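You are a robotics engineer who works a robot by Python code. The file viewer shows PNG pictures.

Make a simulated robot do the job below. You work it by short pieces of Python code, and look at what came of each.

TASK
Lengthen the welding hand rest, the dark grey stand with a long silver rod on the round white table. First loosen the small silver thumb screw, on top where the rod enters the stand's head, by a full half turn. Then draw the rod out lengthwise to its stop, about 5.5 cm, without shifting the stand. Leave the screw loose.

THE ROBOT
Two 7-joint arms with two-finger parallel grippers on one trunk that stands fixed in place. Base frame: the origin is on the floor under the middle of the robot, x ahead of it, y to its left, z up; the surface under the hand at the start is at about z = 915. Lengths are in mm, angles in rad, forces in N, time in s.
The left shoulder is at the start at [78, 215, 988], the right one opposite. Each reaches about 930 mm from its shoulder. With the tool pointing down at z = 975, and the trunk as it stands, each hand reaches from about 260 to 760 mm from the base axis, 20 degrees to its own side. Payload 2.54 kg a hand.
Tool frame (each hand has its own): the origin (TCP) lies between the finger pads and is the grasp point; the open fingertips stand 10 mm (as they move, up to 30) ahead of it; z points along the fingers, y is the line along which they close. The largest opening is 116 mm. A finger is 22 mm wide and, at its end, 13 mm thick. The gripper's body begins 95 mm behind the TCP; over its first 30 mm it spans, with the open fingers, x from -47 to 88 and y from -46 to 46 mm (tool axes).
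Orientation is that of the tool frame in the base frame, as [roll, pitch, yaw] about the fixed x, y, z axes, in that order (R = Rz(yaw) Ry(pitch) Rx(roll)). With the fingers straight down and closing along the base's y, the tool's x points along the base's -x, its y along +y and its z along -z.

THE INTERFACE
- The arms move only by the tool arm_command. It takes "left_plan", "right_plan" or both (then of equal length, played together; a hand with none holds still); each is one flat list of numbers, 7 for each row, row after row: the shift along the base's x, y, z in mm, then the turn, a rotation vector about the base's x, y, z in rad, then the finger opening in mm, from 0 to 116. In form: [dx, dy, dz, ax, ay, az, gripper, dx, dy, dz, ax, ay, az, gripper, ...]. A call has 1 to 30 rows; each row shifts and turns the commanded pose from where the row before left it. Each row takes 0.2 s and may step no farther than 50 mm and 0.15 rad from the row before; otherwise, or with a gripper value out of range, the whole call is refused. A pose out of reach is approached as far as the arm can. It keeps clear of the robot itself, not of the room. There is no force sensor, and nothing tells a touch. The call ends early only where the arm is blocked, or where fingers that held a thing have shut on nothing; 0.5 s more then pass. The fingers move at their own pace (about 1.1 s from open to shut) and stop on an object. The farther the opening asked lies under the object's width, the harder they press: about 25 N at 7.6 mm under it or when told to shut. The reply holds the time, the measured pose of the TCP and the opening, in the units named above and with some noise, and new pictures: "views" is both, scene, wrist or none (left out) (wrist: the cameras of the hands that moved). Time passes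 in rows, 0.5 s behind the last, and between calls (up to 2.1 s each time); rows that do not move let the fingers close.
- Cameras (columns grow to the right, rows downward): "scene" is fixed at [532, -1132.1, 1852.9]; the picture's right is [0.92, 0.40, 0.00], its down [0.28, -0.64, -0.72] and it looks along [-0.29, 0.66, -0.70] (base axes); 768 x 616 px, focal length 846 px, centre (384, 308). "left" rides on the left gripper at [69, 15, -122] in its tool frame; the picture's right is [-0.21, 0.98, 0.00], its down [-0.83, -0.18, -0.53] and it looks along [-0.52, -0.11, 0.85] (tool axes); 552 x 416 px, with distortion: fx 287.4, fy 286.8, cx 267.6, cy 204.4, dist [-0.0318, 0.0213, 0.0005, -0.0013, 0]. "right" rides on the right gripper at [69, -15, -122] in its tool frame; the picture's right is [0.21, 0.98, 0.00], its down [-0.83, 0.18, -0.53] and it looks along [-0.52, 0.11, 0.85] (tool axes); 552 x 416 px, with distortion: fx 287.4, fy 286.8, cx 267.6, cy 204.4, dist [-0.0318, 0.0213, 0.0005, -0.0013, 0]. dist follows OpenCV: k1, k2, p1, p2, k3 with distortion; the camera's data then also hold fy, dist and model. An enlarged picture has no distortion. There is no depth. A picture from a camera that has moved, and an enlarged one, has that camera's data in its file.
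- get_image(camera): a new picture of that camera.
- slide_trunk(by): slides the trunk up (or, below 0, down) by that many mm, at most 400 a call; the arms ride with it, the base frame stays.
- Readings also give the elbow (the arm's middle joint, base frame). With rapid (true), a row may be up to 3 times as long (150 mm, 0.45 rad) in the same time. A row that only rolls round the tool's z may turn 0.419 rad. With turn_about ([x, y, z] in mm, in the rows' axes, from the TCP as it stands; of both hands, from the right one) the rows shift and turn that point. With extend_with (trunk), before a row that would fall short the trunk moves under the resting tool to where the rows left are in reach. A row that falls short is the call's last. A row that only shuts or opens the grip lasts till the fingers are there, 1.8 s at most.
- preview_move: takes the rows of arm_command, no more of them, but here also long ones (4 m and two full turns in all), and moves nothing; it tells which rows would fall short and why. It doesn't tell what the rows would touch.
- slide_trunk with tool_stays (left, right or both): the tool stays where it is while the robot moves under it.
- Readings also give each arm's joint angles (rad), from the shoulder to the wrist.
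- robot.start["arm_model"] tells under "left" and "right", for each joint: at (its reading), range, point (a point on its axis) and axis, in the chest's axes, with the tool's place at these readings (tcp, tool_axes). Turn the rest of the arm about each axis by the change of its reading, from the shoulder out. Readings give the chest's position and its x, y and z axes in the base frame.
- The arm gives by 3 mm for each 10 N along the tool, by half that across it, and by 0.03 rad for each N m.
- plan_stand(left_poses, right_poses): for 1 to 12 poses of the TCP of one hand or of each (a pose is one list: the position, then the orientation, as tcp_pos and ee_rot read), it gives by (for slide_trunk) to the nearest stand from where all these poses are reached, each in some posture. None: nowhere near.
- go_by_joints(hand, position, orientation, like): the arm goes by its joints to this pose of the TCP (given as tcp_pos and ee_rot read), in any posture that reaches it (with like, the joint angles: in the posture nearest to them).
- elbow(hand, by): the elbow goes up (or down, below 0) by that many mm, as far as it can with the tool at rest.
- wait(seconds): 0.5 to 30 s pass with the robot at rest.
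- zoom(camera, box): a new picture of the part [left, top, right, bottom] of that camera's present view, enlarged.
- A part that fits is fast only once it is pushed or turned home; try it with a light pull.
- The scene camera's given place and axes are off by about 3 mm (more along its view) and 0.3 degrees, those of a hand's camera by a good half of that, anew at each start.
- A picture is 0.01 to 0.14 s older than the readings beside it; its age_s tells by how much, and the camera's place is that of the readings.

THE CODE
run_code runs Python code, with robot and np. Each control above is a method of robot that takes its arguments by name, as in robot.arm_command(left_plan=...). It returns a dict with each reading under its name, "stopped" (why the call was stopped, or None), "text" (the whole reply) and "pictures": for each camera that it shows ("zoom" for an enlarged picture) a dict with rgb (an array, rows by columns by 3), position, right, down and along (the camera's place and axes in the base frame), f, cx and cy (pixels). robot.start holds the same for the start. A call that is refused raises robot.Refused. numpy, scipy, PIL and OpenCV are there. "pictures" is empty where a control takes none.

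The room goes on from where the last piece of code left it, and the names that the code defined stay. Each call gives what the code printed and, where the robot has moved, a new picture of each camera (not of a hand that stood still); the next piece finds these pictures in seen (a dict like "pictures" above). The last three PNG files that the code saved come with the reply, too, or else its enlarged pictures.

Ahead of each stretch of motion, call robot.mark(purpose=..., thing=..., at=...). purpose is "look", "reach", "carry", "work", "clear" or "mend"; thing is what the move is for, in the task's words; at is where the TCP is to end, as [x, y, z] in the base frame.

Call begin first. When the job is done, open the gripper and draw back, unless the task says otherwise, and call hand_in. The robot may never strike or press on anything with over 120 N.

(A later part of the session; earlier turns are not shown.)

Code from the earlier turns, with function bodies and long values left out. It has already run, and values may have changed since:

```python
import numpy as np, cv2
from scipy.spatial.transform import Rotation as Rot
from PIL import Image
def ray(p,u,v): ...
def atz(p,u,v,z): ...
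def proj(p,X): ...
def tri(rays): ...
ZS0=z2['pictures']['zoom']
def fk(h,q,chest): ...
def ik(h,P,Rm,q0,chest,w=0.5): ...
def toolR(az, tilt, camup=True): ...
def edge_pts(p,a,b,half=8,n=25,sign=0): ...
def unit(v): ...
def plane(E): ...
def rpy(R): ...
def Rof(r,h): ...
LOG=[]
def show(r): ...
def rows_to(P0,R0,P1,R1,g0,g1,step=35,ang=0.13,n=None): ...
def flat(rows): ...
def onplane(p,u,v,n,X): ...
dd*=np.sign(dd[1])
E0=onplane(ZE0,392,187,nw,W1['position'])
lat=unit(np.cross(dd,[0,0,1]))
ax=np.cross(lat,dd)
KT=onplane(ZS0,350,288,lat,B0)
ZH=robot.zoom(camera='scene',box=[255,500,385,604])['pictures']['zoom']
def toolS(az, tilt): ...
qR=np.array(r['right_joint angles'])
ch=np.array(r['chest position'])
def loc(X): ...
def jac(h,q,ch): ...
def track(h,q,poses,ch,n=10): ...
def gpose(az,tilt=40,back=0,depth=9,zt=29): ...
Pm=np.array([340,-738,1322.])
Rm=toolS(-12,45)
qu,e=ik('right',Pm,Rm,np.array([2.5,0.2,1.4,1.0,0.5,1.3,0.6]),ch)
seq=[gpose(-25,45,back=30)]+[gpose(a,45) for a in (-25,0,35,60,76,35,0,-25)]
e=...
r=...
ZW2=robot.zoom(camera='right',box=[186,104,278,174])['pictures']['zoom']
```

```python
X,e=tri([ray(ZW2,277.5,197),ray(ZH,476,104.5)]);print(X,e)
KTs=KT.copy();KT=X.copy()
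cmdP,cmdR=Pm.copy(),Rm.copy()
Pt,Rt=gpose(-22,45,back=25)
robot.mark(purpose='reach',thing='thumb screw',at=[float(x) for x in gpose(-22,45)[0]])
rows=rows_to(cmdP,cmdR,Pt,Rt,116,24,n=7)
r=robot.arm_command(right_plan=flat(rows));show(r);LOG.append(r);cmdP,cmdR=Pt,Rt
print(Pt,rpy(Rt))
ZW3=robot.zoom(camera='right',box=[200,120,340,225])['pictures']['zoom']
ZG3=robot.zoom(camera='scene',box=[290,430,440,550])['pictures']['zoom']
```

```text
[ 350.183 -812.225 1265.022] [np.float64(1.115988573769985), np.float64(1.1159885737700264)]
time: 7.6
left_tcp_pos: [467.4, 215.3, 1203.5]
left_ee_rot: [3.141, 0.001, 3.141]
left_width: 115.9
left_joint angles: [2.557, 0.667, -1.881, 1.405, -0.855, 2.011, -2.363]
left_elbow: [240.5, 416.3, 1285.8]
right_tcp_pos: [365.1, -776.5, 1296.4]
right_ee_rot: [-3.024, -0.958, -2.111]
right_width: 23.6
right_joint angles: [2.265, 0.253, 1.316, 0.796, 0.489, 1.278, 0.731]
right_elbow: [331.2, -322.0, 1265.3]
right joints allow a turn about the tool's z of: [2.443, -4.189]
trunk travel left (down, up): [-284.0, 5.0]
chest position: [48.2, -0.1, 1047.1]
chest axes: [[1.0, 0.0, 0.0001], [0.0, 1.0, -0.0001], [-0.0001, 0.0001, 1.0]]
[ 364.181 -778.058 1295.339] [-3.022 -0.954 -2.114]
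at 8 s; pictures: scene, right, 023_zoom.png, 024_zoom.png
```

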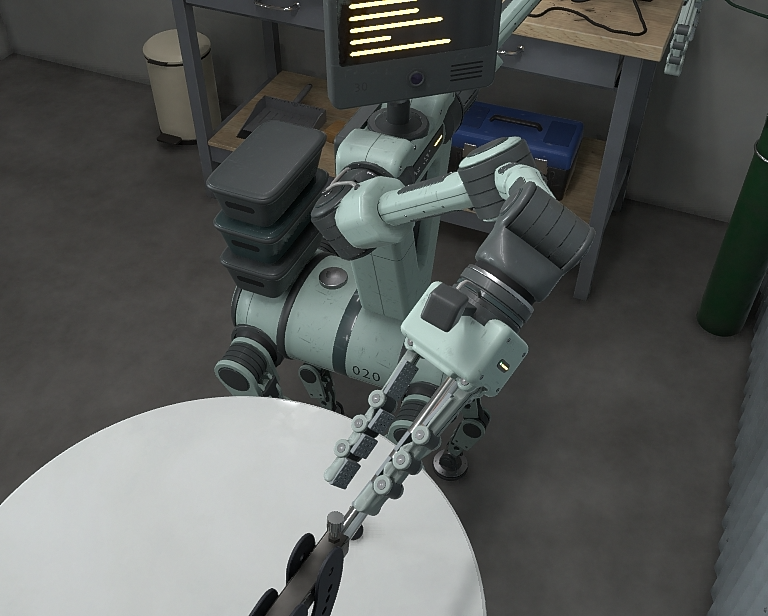

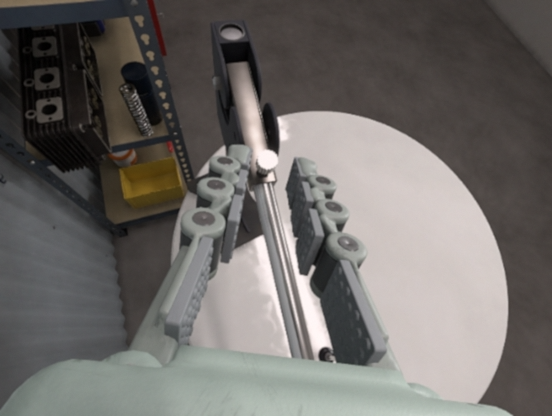

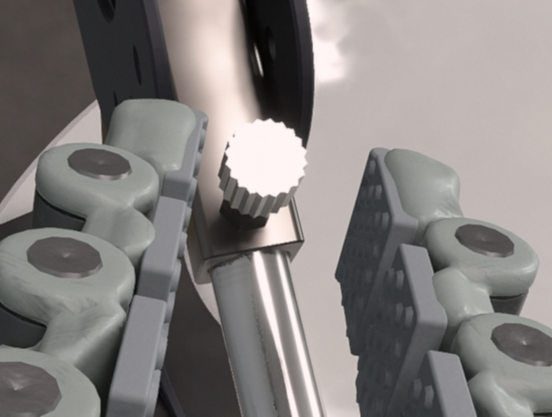

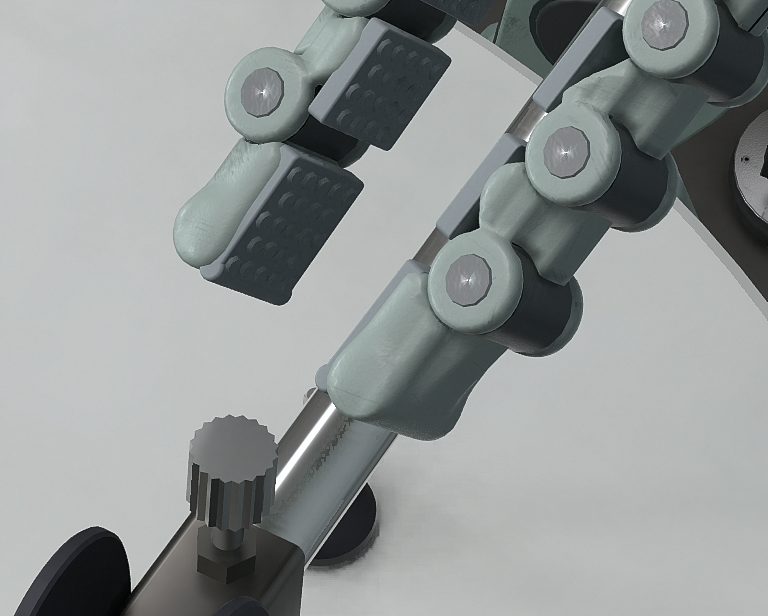

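```python
Pn=np.array(r['right_tcp_pos']);Rn=Rof(r,'right')
print(ZW3['position'],Pn+Rn@[69,-15,-122], seen['right']['position'])
for nm,a,b in [('knob',(266,157),(233,447)),('R+x',(372,151),(213,277)),('R-x',(335,277),(287,304)),('L+x',(207,113),(316,376)),('pinR',(484,238),(262,92)),('pinL',(98.5,164),(468,279)),('pinL2',(64,257),(566,152))]:
    X,e=tri([ray(ZW3,*a),ray(ZG3,*b)]);print(nm,X,Rn.T@(X-Pn),np.round(e,2))
X,e=tri([ray(ZW3,266,157),ray(ZW2,277.5,197)]);print(X,e)
for i in range(4):
    g=robot.get_image(camera='right');print(g['text'][:100],g['pictures']['right']['position'],g['pictures']['right']['along'])
```

```text
[ 396.9 -724.9 1424.1] [ 396.904 -724.601 1423.542] [ 396.9 -724.9 1424.1]
knob [ 350.403 -812.167 1265.861] [-3.041  0.022 49.107] [0.93 0.93]
R+x [ 341.223 -797.737 1286.818] [ 9.7   13.062 29.125] [0.67 0.67]
R-x [ 347.943 -787.274 1269.312] [-11.77   12.671  29.071] [1.02 1.02]
L+x [ 363.316 -808.52  1288.585] [  9.929 -11.585  29.271] [1.16 1.16]
pinR [ 338.748 -773.719 1303.233] [12.013 24.474  2.351] [0.74 0.74]
pinL [ 382.285 -794.251 1305.711] [ 11.289 -23.718   2.669] [1. 1.]
pinL2 [ 390.399 -776.485 1319.428] [ 11.347 -24.343 -21.189] [1.09 1.09]
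[ 348.979 -813.174 1264.239] [np.float64(0.04741963812385166), np.float64(0.047419638123613314)]
taken [ 396.9 -724.9 1424.1] [-0.217 -0.333 -0.917]
taken [ 396.9 -724.9 1424.1] [-0.217 -0.333 -0.917]
taken [ 396.9 -724.9 1424.1] [-0.217 -0.333 -0.917]
taken [ 396.9 -724.9 1424.1] [-0.217 -0.333 -0.917]
at 8 s; pictures: none, as the robot has not moved
```

```python
KT=Pn+Rn@[-2.3,-0.6,49.1];print(KT)
Pt,Rt=gpose(-22,45)
rows=rows_to(cmdP,cmdR,Pt,Rt,24,24,n=3)
r=robot.arm_command(right_plan=flat(rows));LOG.append(r);cmdP,cmdR=Pt,Rt
def brief(r,h='right'):
    print(r['time'],r['stopped'],h,r[h+'_tcp_pos'],r[h+'_ee_rot'],r[h+'_width'],r[h+'_joint angles'],r[h+'_elbow'],r['chest position'])
brief(r);print(Pt,rpy(Rt))
ZW4=robot.zoom(camera='right',box=[220,125,320,200])['pictures']['zoom']
SB=[270,465,398,567]
ZG4=robot.zoom(camera='scene',box=SB)['pictures']['zoom']
```

```text
[ 350.746 -812.794 1266.514]
8.6 None right [356.2, -796.1, 1280.8] [-3.028, -0.956, -2.112] 23.6 [2.257, 0.29, 1.323, 0.803, 0.501, 1.237, 0.724] [330.0, -332.6, 1259.8] [48.3, -0.3, 1047.1]
[ 356.827 -797.503 1282.477] [-3.022 -0.954 -2.114]
at 9 s; pictures: scene, right, 031_zoom.png, 032_zoom.png
```

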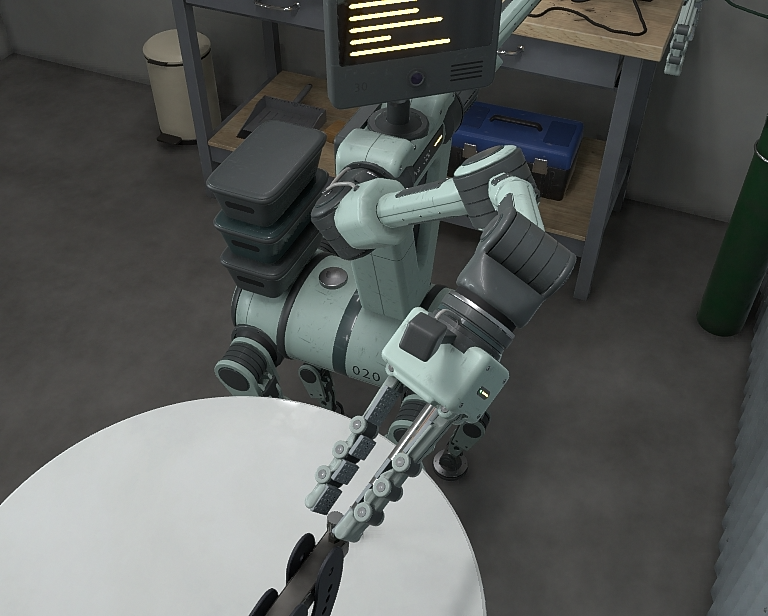

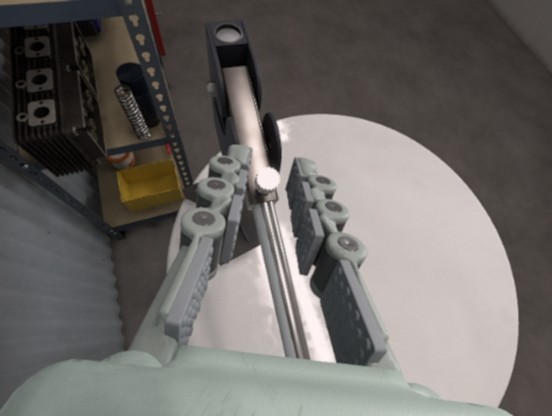

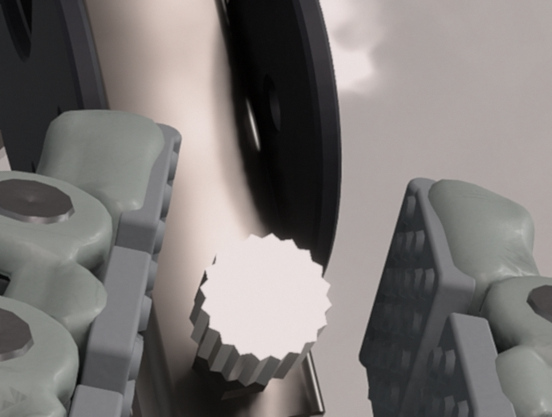

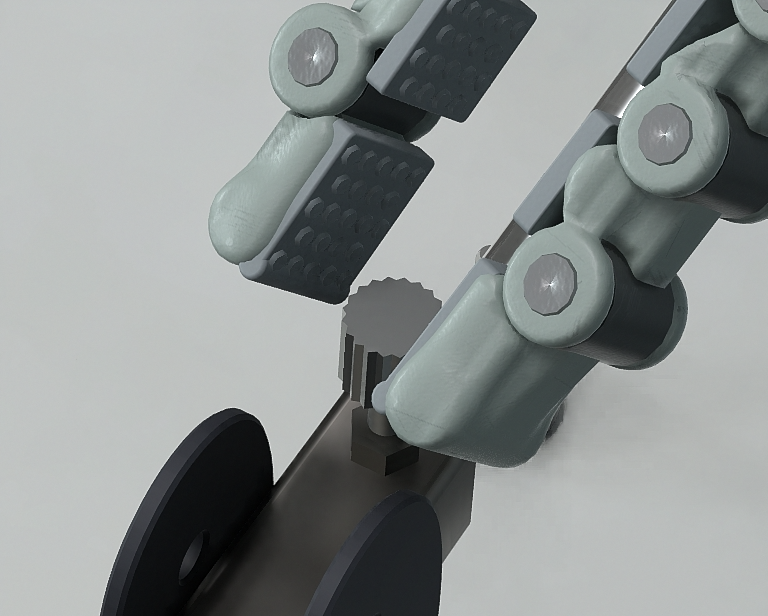

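```python
Pn=np.array(r['right_tcp_pos']);Rn=Rof(r,'right');Q={}
for nm,a,b in [('knob',(266,296),(392,315)),('R+x',(412,182),(252,280)),('R-x',(360,360),(343,302)),('L+x',(180,130),(373,397)),('pinL',(28,201),(550,285))]:
    X,e=tri([ray(ZW4,*a),ray(ZG4,*b)]);Q[nm]=X;print(nm,X,Rn.T@(X-Pn),np.round(e,2))
yv=Rn[:,1];wv=np.cross(yv,ax);wv*=-np.sign(wv@Rn[:,2])
for k in Q:print(k,[round(float((Q[k]-Q['knob'])@v),2) for v in (yv,wv,ax)])
```

```text
knob [ 350.008 -811.935 1265.26 ] [-3.026 -0.264 22.833] [1.02 1.02]
R+x [ 332.867 -817.705 1271.245] [ 9.808 12.263 29.256] [0.79 0.79]
R-x [ 339.713 -806.891 1254.599] [-11.169  11.872  28.444] [1.08 1.08]
L+x [ 355.045 -828.068 1273.149] [  9.897 -12.287  28.86 ] [1.42 1.42]
pinL [ 373.932 -813.828 1290.396] [ 11.334 -24.241   2.176] [1.39 1.39]
knob [0.0, 0.0, 0.0]
R+x [12.53, -13.61, 4.61]
R-x [12.14, 1.78, -9.68]
L+x [-12.02, -13.39, 4.85]
pinL [-23.98, 4.49, 24.66]
at 9 s; pictures: none, as the robot has not moved
```

```python
HB=[240,514,368,616];EB=[450,280,560,370]
REFH=robot.zoom(camera='scene',box=HB)['pictures']['zoom']
def shift(ref,cur,box,m=60):
    x0,y0,x1,y1=box
    def prep(p):
        g=cv2.GaussianBlur(cv2.cvtColor(p['rgb'],cv2.COLOR_RGB2GRAY).astype(np.float32),(0,0),1.2);return g
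    a=prep(ref)[y0:y1,x0:x1];b=cv2.copyMakeBorder(prep(cur),m,m,m,m,cv2.BORDER_REPLICATE)[y0:y1+2*m,x0:x1+2*m]
    c=cv2.matchTemplate(b,a,cv2.TM_CCOEFF_NORMED);j,i=np.unravel_index(c.argmax(),c.shape)
    return int(i-m),int(j-m),round(float(c.max()),3)
def headshift():
    z=robot.zoom(camera='scene',box=HB)['pictures']['zoom']
    print('head shift px (7.3/mm)',shift(REFH,z,(265,100,440,330)),shift(REFH,z,(50,430,240,580)));return z
robot.mark(purpose='work',thing='thumb screw',at=[float(x) for x in gpose(78,45)[0]])
r=robot.arm_command(right_plan=[0,0,0,0,0,0,4.],views='none');brief(r);LOG.append(r)
KB=[222,143,314,213]
KA0=robot.zoom(camera='right',box=KB)['pictures']['zoom'];RA0=Rof(r,'right')
z=headshift()
```

```text
9.3 None right [356.3, -796.2, 1280.7] [-3.028, -0.956, -2.112] 13.6 [2.257, 0.29, 1.323, 0.803, 0.501, 1.236, 0.724] [327.1, -332.8, 1260.0] [48.2, -0.2, 1047.1]
head shift px (7.3/mm) (0, 0, 1.0) (0, 0, 1.0)
at 9 s; pictures: scene, right, 034_zoom.png, 036_zoom.png, 037_zoom.png
```

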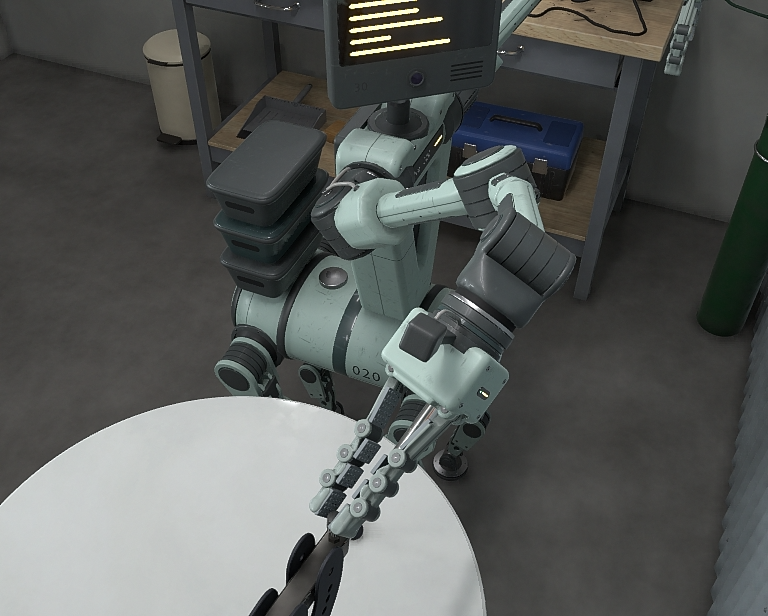

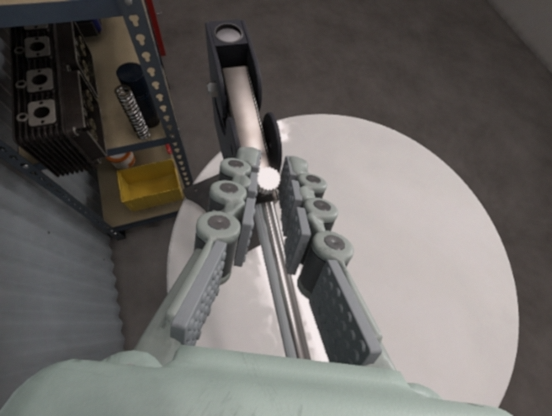

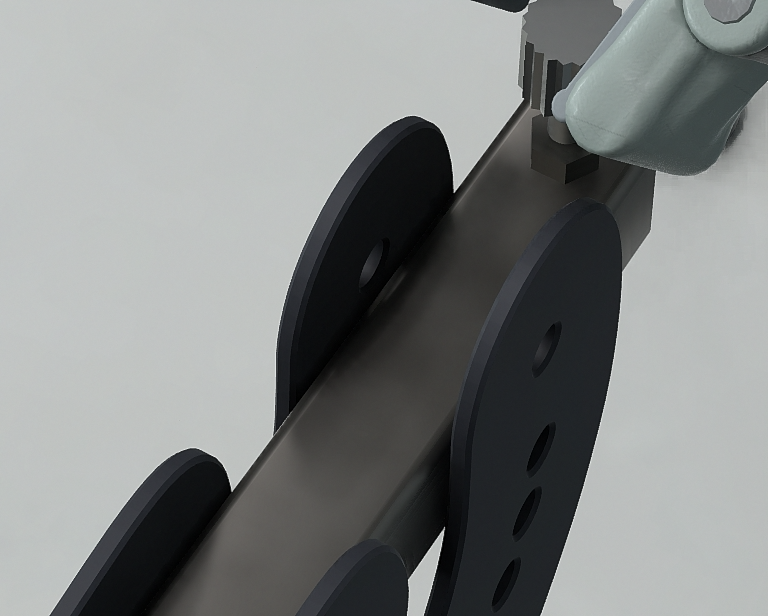

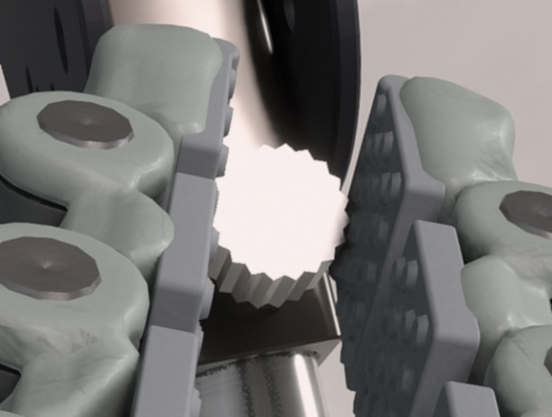

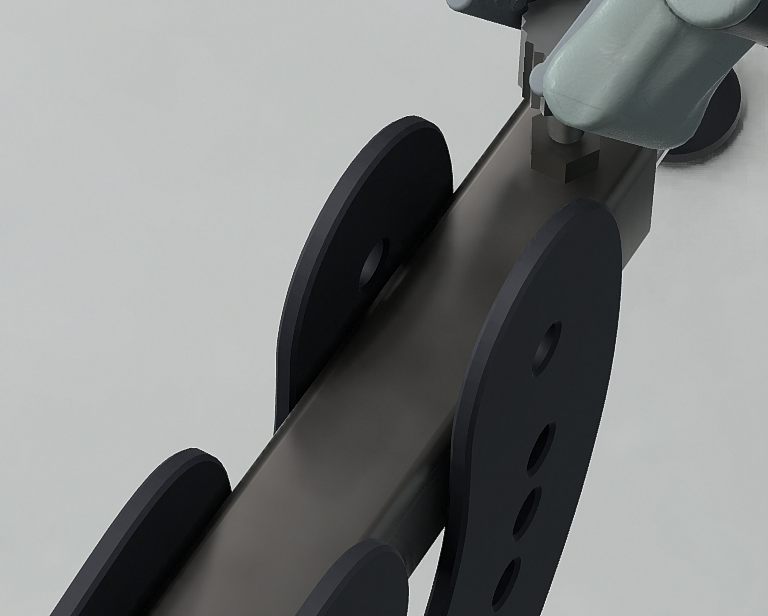

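```python
kt=np.array([-2.4,0.0,23.1])
def sweep(deg,g,n,extra=np.zeros(3)):
    global cmdP,cmdR
    rows=[];P,R=cmdP.copy(),cmdR.copy()
    for i in range(n):
        rv=ax*np.radians(deg)/n;R2=Rot.from_rotvec(rv).as_matrix()@R
        P2=P+R@kt-R2@kt+np.array(extra)/n
        rows.append(np.r_[P2-P,rv,g]);P,R=P2,R2
    return rows,P,R
def status(r):
    brief(r);Pn=np.array(r['right_tcp_pos']);Rn=Rof(r,'right')
    print('meas-cmd',Pn-cmdP,'knob pt',Pn+Rn@kt,'turn',np.degrees(Rot.from_matrix(Rn@RA0.T).as_rotvec()@ax))
status(r)
print(robot.preview_move(right_plan=flat(sweep(100,4,20)[0]))['text'])
rows,P,R=sweep(35,4,8)
r=robot.arm_command(right_plan=flat(rows),views='none');cmdP,cmdR=P,R;status(r);LOG.append(r)
KA1=robot.zoom(camera='right',box=KB)['pictures']['zoom']
z=headshift()
```

```text
9.3 None right [356.3, -796.2, 1280.7] [-3.028, -0.956, -2.112] 13.6 [2.257, 0.29, 1.323, 0.803, 0.501, 1.236, 0.724] [327.1, -332.8, 1260.0] [48.2, -0.2, 1047.1]
meas-cmd [-0.527  1.303 -1.777] knob pt [ 349.599 -812.432 1265.501] turn 0.0
every row is in reach
11.3 None right [347.3, -796.5, 1281.0] [3.073, -0.972, -1.359] 13.6 [2.567, 0.12, 1.593, 1.223, 0.564, 0.778, -0.026] [266.4, -278.5, 1338.9] [46.7, 0.2, 1046.5]
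meas-cmd [-0.817 -0.268 -1.35 ] knob pt [ 349.469 -814.121 1266.028] turn 35.0612558800432
head shift px (7.3/mm) (0, 0, 1.0) (0, 0, 1.0)
at 11 s; pictures: scene, right, 041_zoom.png, 042_zoom.png
```

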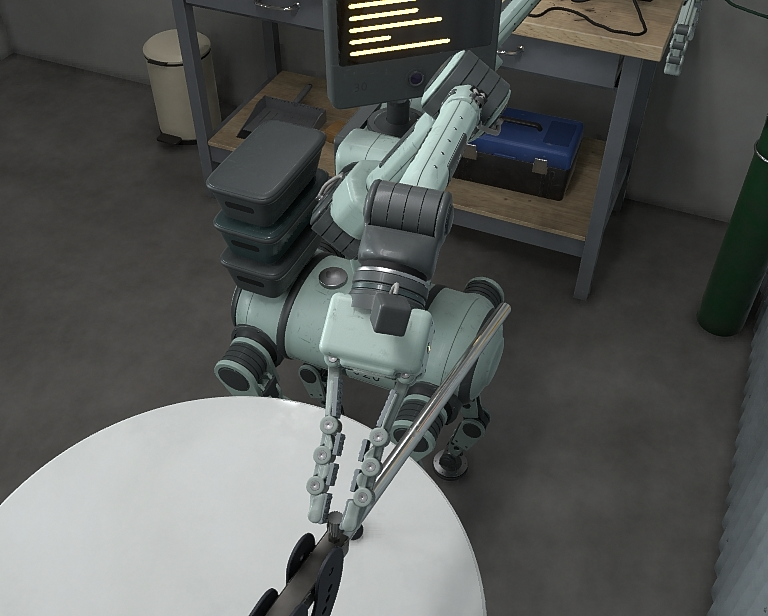

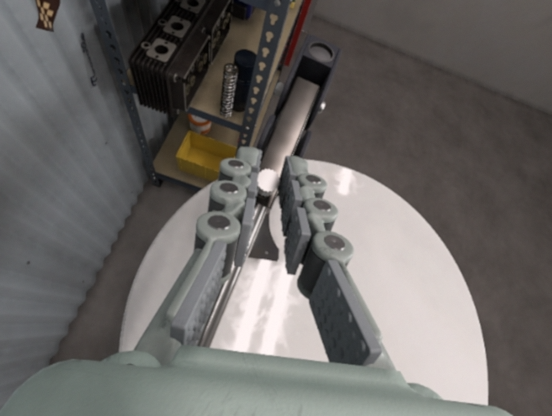

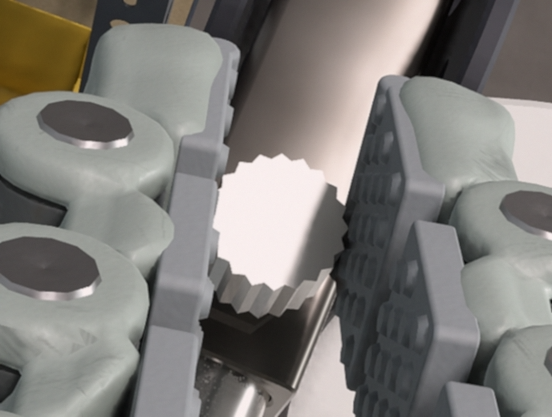

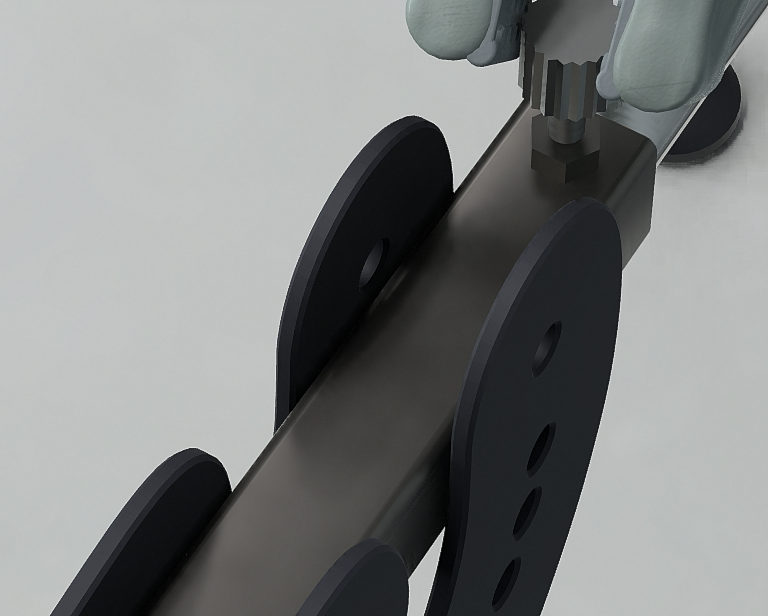

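```python
rows,P,R=sweep(27,4,6,extra=[0,0.6,0])
r=robot.arm_command(right_plan=flat(rows),views='none');cmdP,cmdR=P,R;status(r);LOG.append(r)
KA2=robot.zoom(camera='right',box=KB)['pictures']['zoom']
z=headshift()
ZG5=robot.zoom(camera='scene',box=SB)['pictures']['zoom']
```

```text
13.0 None right [341.6, -798.8, 1282.1] [2.953, -0.919, -0.798] 13.4 [2.829, 0.202, 1.702, 1.223, 0.702, 0.817, -0.665] [184.4, -303.8, 1368.6] [47.1, 0.3, 1046.4]
meas-cmd [-0.213 -0.591 -0.812] knob pt [ 350.077 -813.696 1266.428] turn 62.08492355353668
head shift px (7.3/mm) (0, 0, 1.0) (0, 0, 0.999)
at 13 s; pictures: scene, right, 045_zoom.png, 046_zoom.png, 047_zoom.png
```

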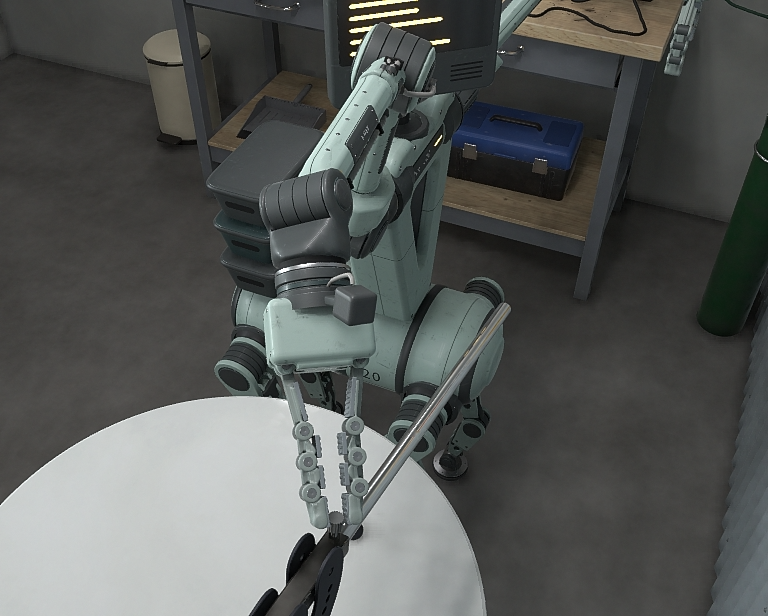

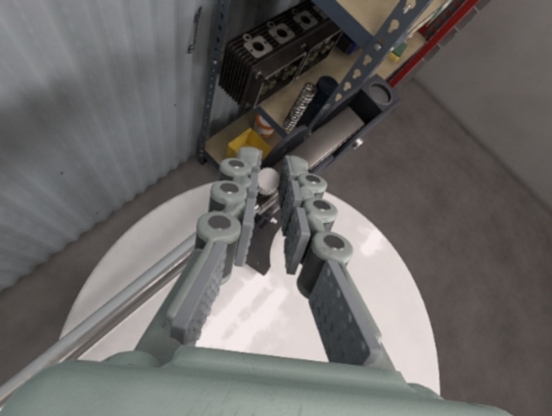

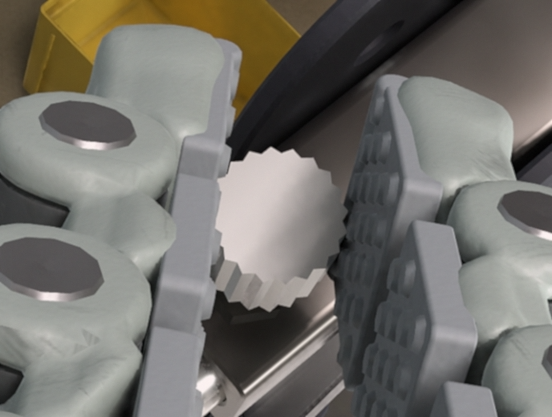

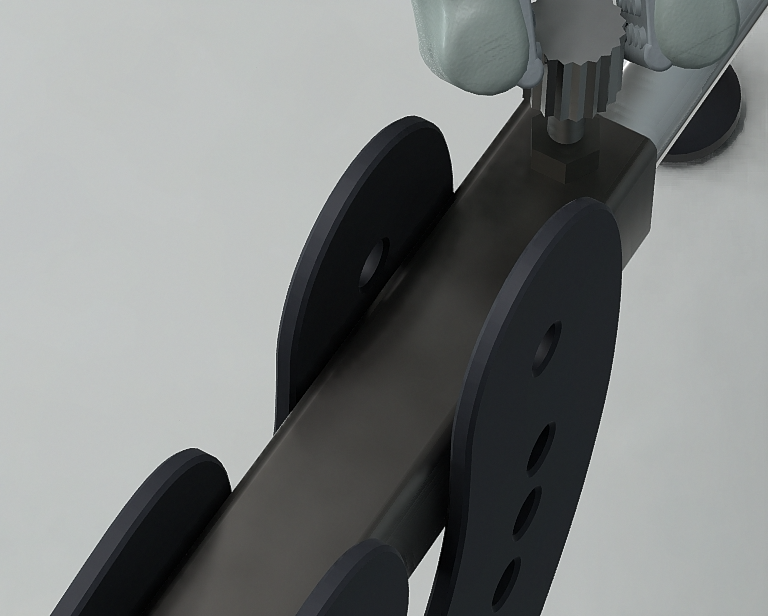

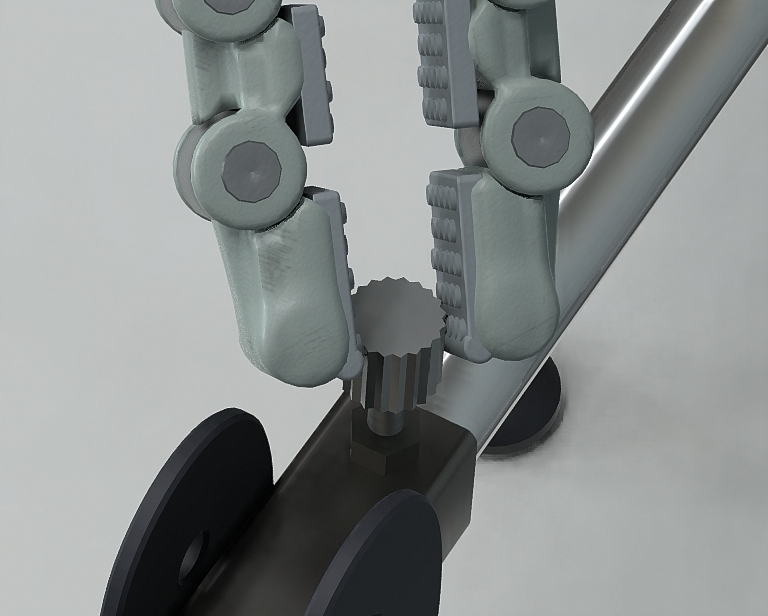

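```python
def crop(p,c,h=75,k=4):
    x,y=int(c[0]),int(c[1]);a=cv2.copyMakeBorder(p['rgb'],h,h,h,h,cv2.BORDER_CONSTANT)[y:y+2*h,x:x+2*h]
    return cv2.resize(a,None,fx=k,fy=k,interpolation=cv2.INTER_CUBIC)
def gam(a):return (255*(a/255.)**0.65).astype(np.uint8)
Image.fromarray(gam(np.hstack([crop(ZG4,(392,355),90),crop(ZG5,(392,355),90)]))).save('a.png')
Image.fromarray(np.hstack([crop(KA0,(279,225),90,3),crop(KA1,(279,225),90,3),crop(KA2,(279,225),90,3)])).save('b.png')
import os;print(os.listdir('.'))
```

```text
['now.json', '.link', '.new', 'a.png', 'g.png', '.mark', '.shown', 'printed.txt', 'pics', 'b.png']
at 13 s; pictures: a.png, b.png
```

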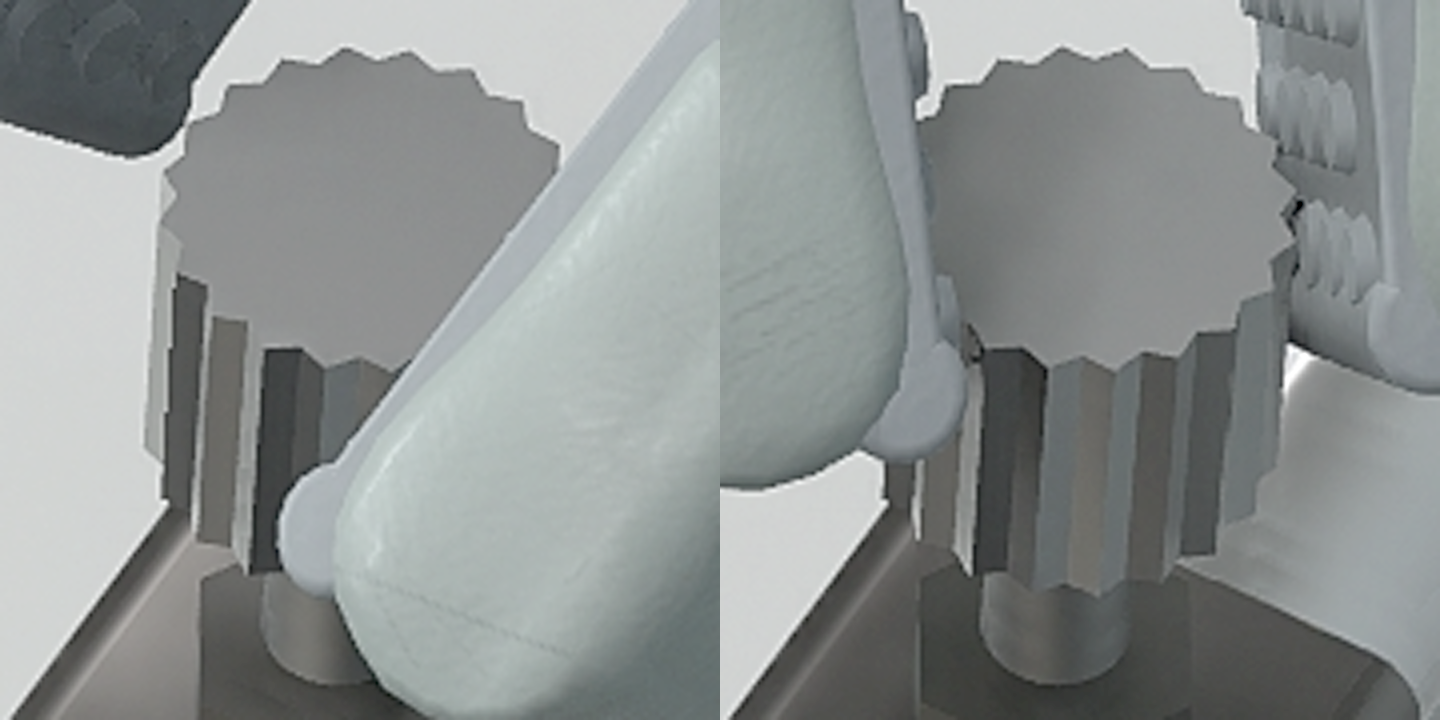

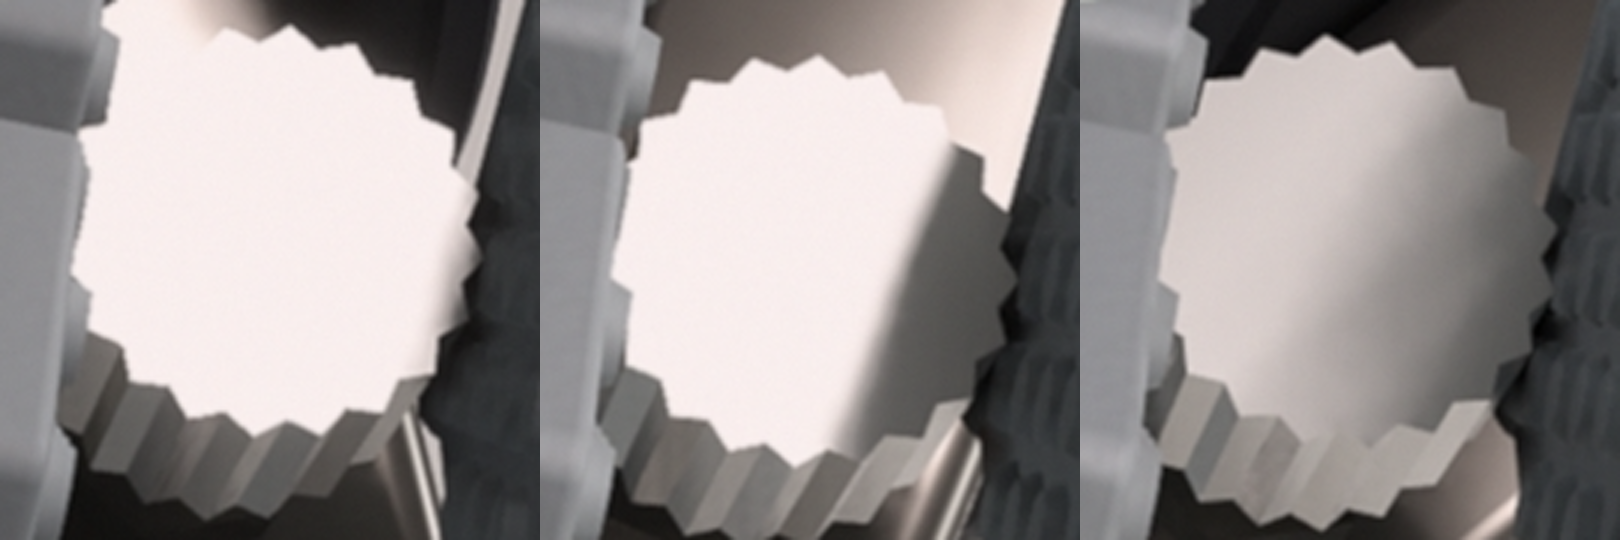

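```python
from scipy.ndimage import map_coordinates
KS=onplane(ZG5,394.5,317,ax,KT)
def phase(p,C=None,arc=(0,360),rad=6.6):
    C=KS if C is None else C
    th=np.radians(np.arange(arc[0],arc[1],0.5))
    pts=C+rad*(np.outer(np.cos(th),lat)+np.outer(np.sin(th),dd));uv=proj(p,pts)
    v=map_coordinates(p['rgb'].astype(float).mean(2),[uv[:,1],uv[:,0]],order=1);v-=v.mean()
    c=(-v*np.exp(20j*th)).mean();return round(float(np.degrees(np.angle(c))/20%18),1),round(abs(c),1)
rows,P,R=sweep(6,4,2)
r=robot.arm_command(right_plan=flat(rows),views='none');cmdP,cmdR=P,R;status(r);LOG.append(r)
KA3=robot.zoom(camera='right',box=KB)['pictures']['zoom']
ZG6=robot.zoom(camera='scene',box=SB)['pictures']['zoom']
for p in (ZG4,ZG5,ZG6):print(phase(p,arc=(80,152)))
Image.fromarray(gam(np.hstack([crop(ZG5,(392,355),90),crop(ZG6,(392,355),90)]))).save('a.png')
Image.fromarray(np.hstack([crop(KA2,(279,225),90,3),crop(KA3,(279,225),90,3)])).save('b.png')
```

```text
14.3 None right [341.1, -799.2, 1282.6] [2.927, -0.907, -0.673] 13.8 [2.848, 0.232, 1.686, 1.192, 0.766, 0.88, -0.805] [178.8, -317.1, 1367.8] [48.4, 0.4, 1048.5]
meas-cmd [ 0.475 -0.043 -0.504] knob pt [ 350.779 -813.206 1266.804] turn 68.16987708997696
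(0.6, np.float64(31.3))
(1.7, np.float64(31.9))
(2.1, np.float64(30.4))
at 14 s; pictures: scene, right, a.png, b.png
```

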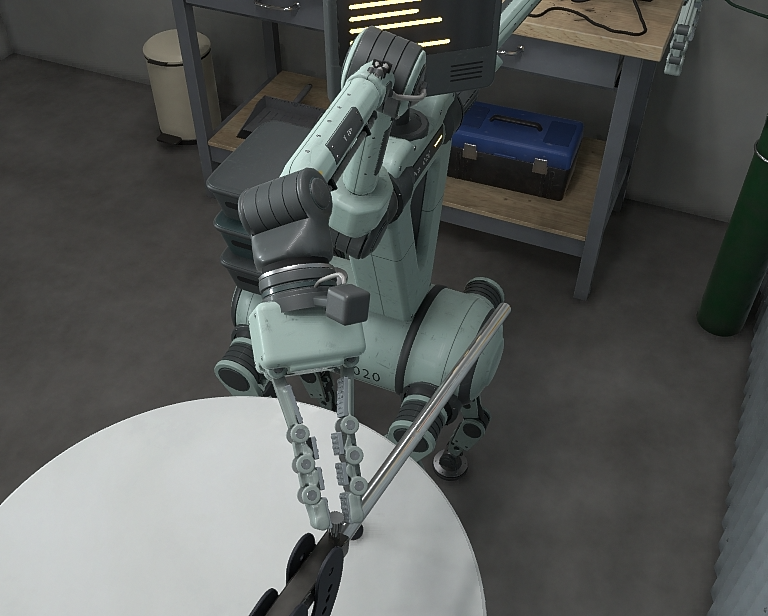

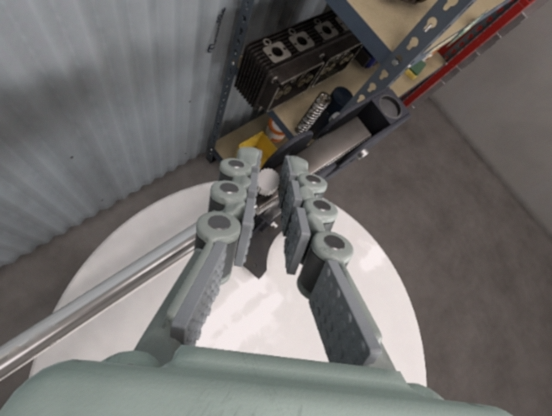

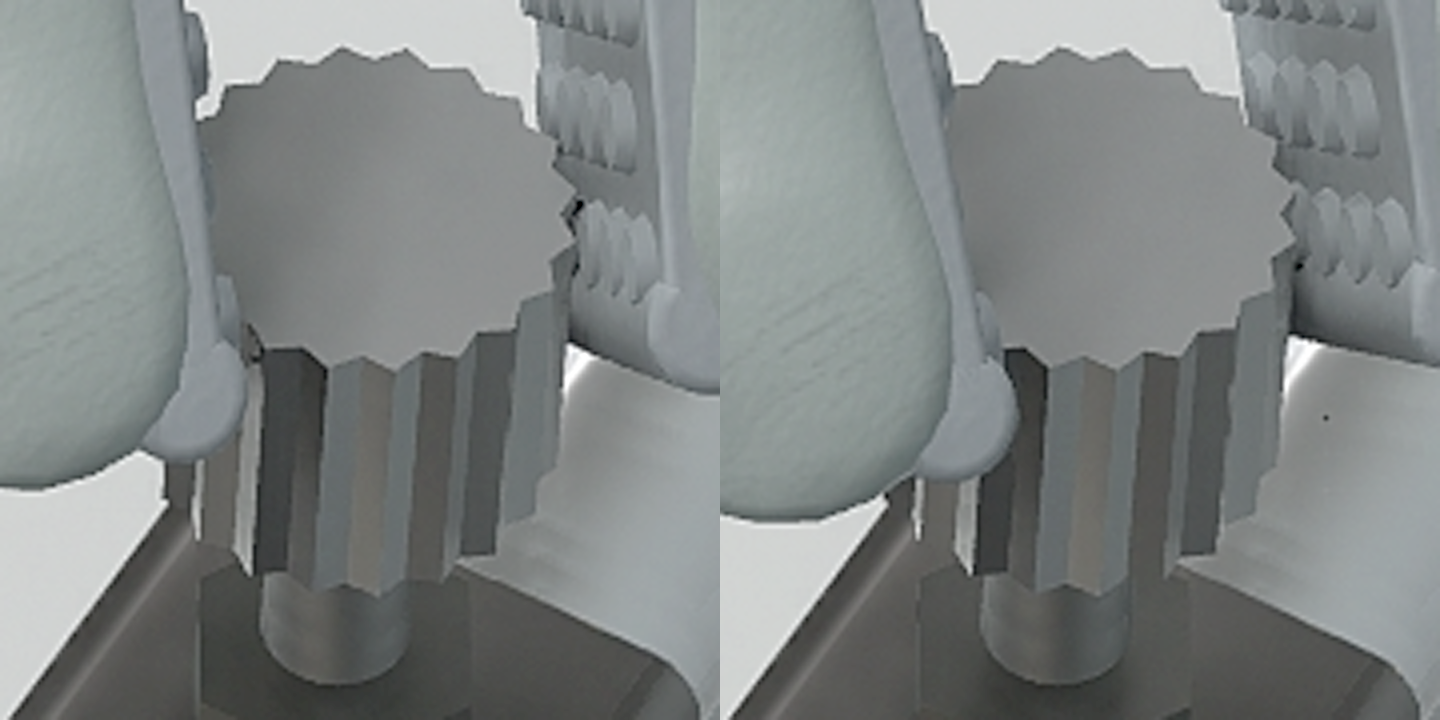

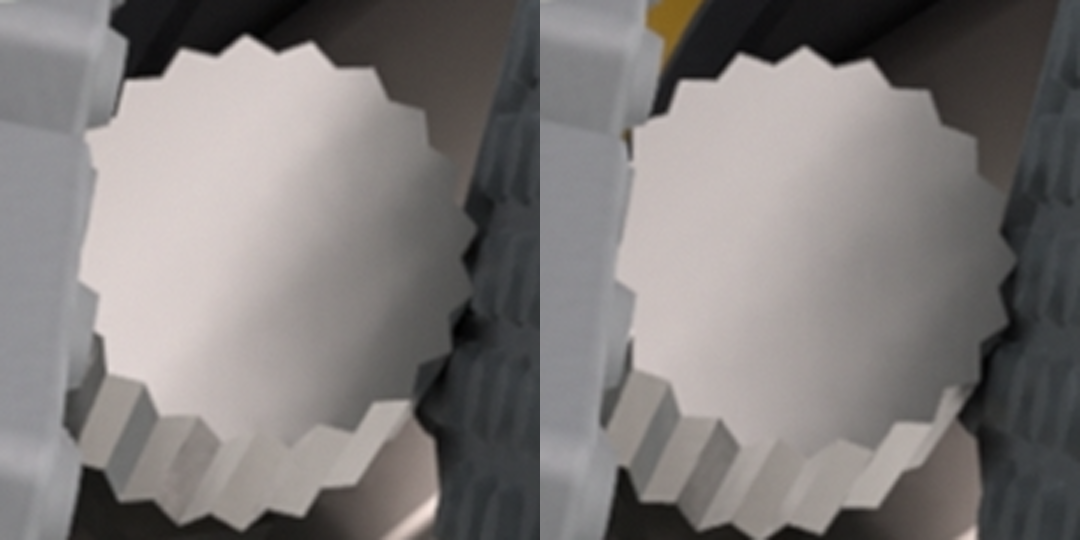

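```python
robot.mark(purpose='mend',thing='thumb screw',at=[float(x) for x in sweep(7,0,2)[1]])
r=robot.arm_command(right_plan=[0,0,0,0,0,0,0.],views='none');status(r)
ZG7=robot.zoom(camera='scene',box=SB)['pictures']['zoom']
rows,P,R=sweep(7,0,2)
r=robot.arm_command(right_plan=flat(rows),views='none');cmdP,cmdR=P,R;status(r);LOG.append(r)
KA4=robot.zoom(camera='right',box=KB)['pictures']['zoom']
ZG8=robot.zoom(camera='scene',box=SB)['pictures']['zoom']
for p in (ZG6,ZG7,ZG8):print(phase(p,arc=(80,152)))
z=headshift()
print(r['text'])
```

```text
14.7 None right [341.1, -799.2, 1282.6] [2.927, -0.907, -0.675] 13.8 [2.848, 0.232, 1.684, 1.192, 0.764, 0.881, -0.803] [178.8, -317.1, 1367.8] [48.6, 0.2, 1048.5]
meas-cmd [ 0.475 -0.043 -0.504] knob pt [ 350.751 -813.226 1266.804] turn 68.05724148197466
15.6 None right [339.4, -799.9, 1283.3] [2.915, -0.884, -0.546] 13.8 [2.875, 0.281, 1.672, 1.133, 0.81, 0.972, -0.932] [167.6, -329.7, 1366.8] [48.1, -0.8, 1047.7]
meas-cmd [ 0.023  0.512 -0.055] knob pt [ 350.28  -812.583 1267.172] turn 75.04180528632685
(2.1, np.float64(30.4))
(2.2, np.float64(30.2))
(2.4, np.float64(26.7))
head shift px (7.3/mm) (0, -1, 1.0) (0, 0, 0.998)
time: 15.6
left_tcp_pos: [467.9, 214.4, 1205.3]
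left_ee_rot: [3.141, 0.001, 3.141]
left_width: 115.9
left_joint angles: [2.557, 0.667, -1.881, 1.405, -0.855, 2.011, -2.363]
left_elbow: [240.7, 414.1, 1281.3]
right_tcp_pos: [339.4, -799.9, 1283.3]
right_ee_rot: [2.915, -0.884, -0.546]
right_width: 13.8
right_joint angles: [2.875, 0.281, 1.672, 1.133, 0.81, 0.972, -0.932]
right_elbow: [167.6, -329.7, 1366.8]
right joints allow a turn about the tool's z of: [4.014, -2.094]
trunk travel left (down, up): [-284.0, 5.0]
chest position: [48.1, -0.8, 1047.7]
chest axes: [[1.0, 0.0, -0.0001], [0.0, 1.0, 0.0005], [0.0001, -0.0005, 1.0]]
at 16 s; pictures: scene, right, 056_zoom.png, 057_zoom.png, 058_zoom.png
```

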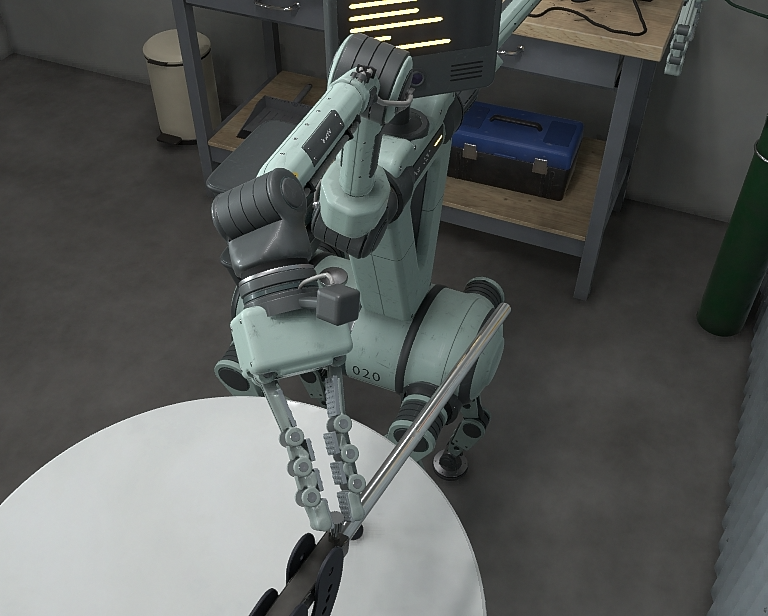

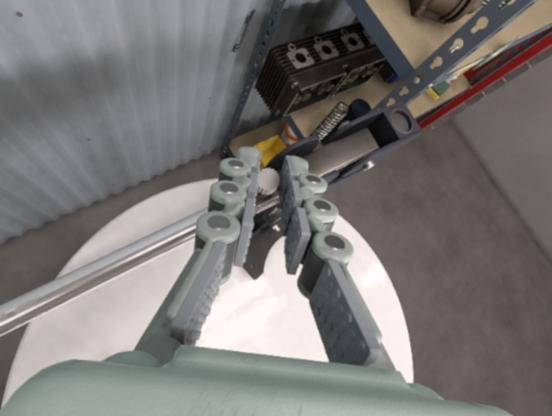

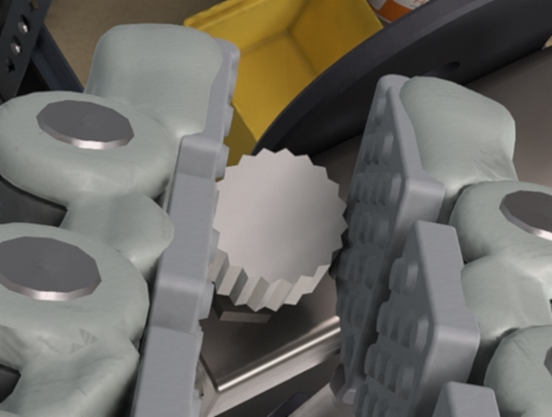

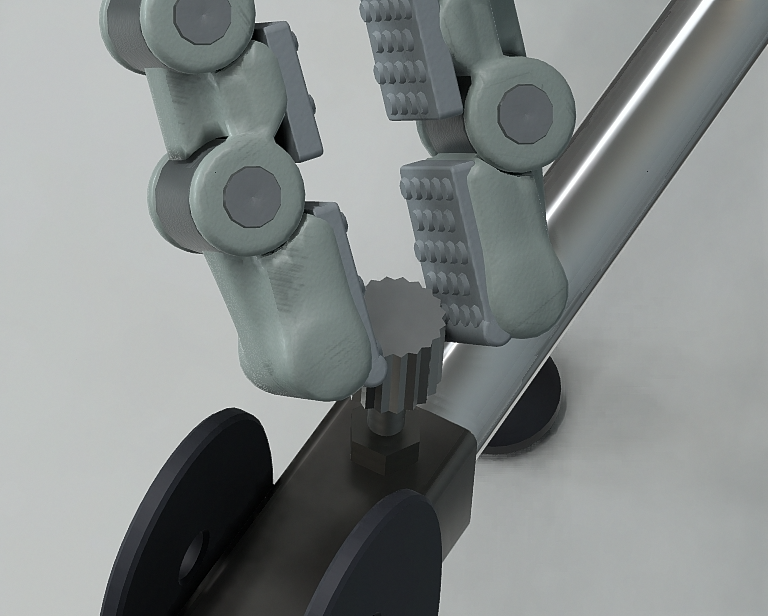

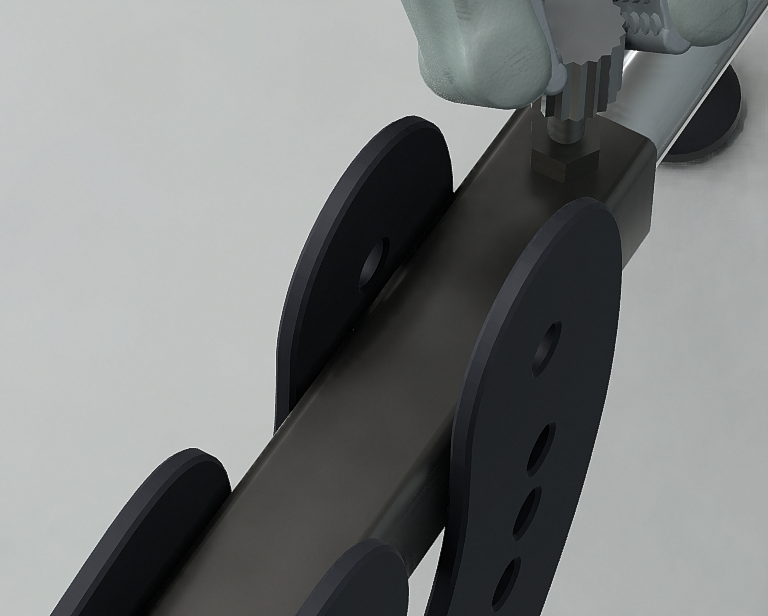

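```python
robot.mark(purpose='mend',thing='thumb screw',at=[float(x) for x in cmdP])
r=robot.arm_command(right_plan=[0,0,0,0,0,0,19.],views='none');status(r)
KA5=robot.zoom(camera='right',box=KB)['pictures']['zoom']
ZG9=robot.zoom(camera='scene',box=SB)['pictures']['zoom']
for p in (ZS0,ZH,ZG4,ZG5,ZG6,ZG7,ZG8,ZG9):print(phase(p,arc=(80,152)),phase(p,arc=(98,134)),phase(p,arc=(290,362)))
z=headshift()
```

```text
17.2 None right [338.5, -800.0, 1281.8] [2.906, -0.889, -0.54] 19.4 [2.878, 0.279, 1.676, 1.143, 0.813, 0.958, -0.942] [162.8, -331.1, 1366.9] [48.7, 1.2, 1047.9]
meas-cmd [-0.877  0.412 -1.555] knob pt [ 349.389 -812.814 1265.781] turn 74.96895654643366
(0.5, np.float64(6.1)) (0.5, np.float64(6.3)) (8.8, np.float64(34.1))
(0.6, np.float64(19.1)) (0.5, np.float64(20.0)) (8.5, np.float64(25.5))
(0.6, np.float64(31.3)) (0.7, np.float64(32.5)) (6.3, np.float64(4.8))
(1.7, np.float64(31.9)) (1.8, np.float64(33.8)) (9.7, np.float64(15.1))
(2.1, np.float64(30.4)) (2.0, np.float64(32.4)) (10.3, np.float64(14.2))
(2.2, np.float64(30.2)) (2.2, np.float64(31.8)) (10.3, np.float64(13.9))
(2.4, np.float64(26.7)) (2.3, np.float64(28.8)) (10.5, np.float64(12.8))
(2.5, np.float64(26.6)) (2.4, np.float64(27.2)) (10.5, np.float64(14.3))
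head shift px (7.3/mm) (0, 0, 1.0) (0, 0, 0.997)
at 17 s; pictures: scene, right, 061_zoom.png, 062_zoom.png, 063_zoom.png
```

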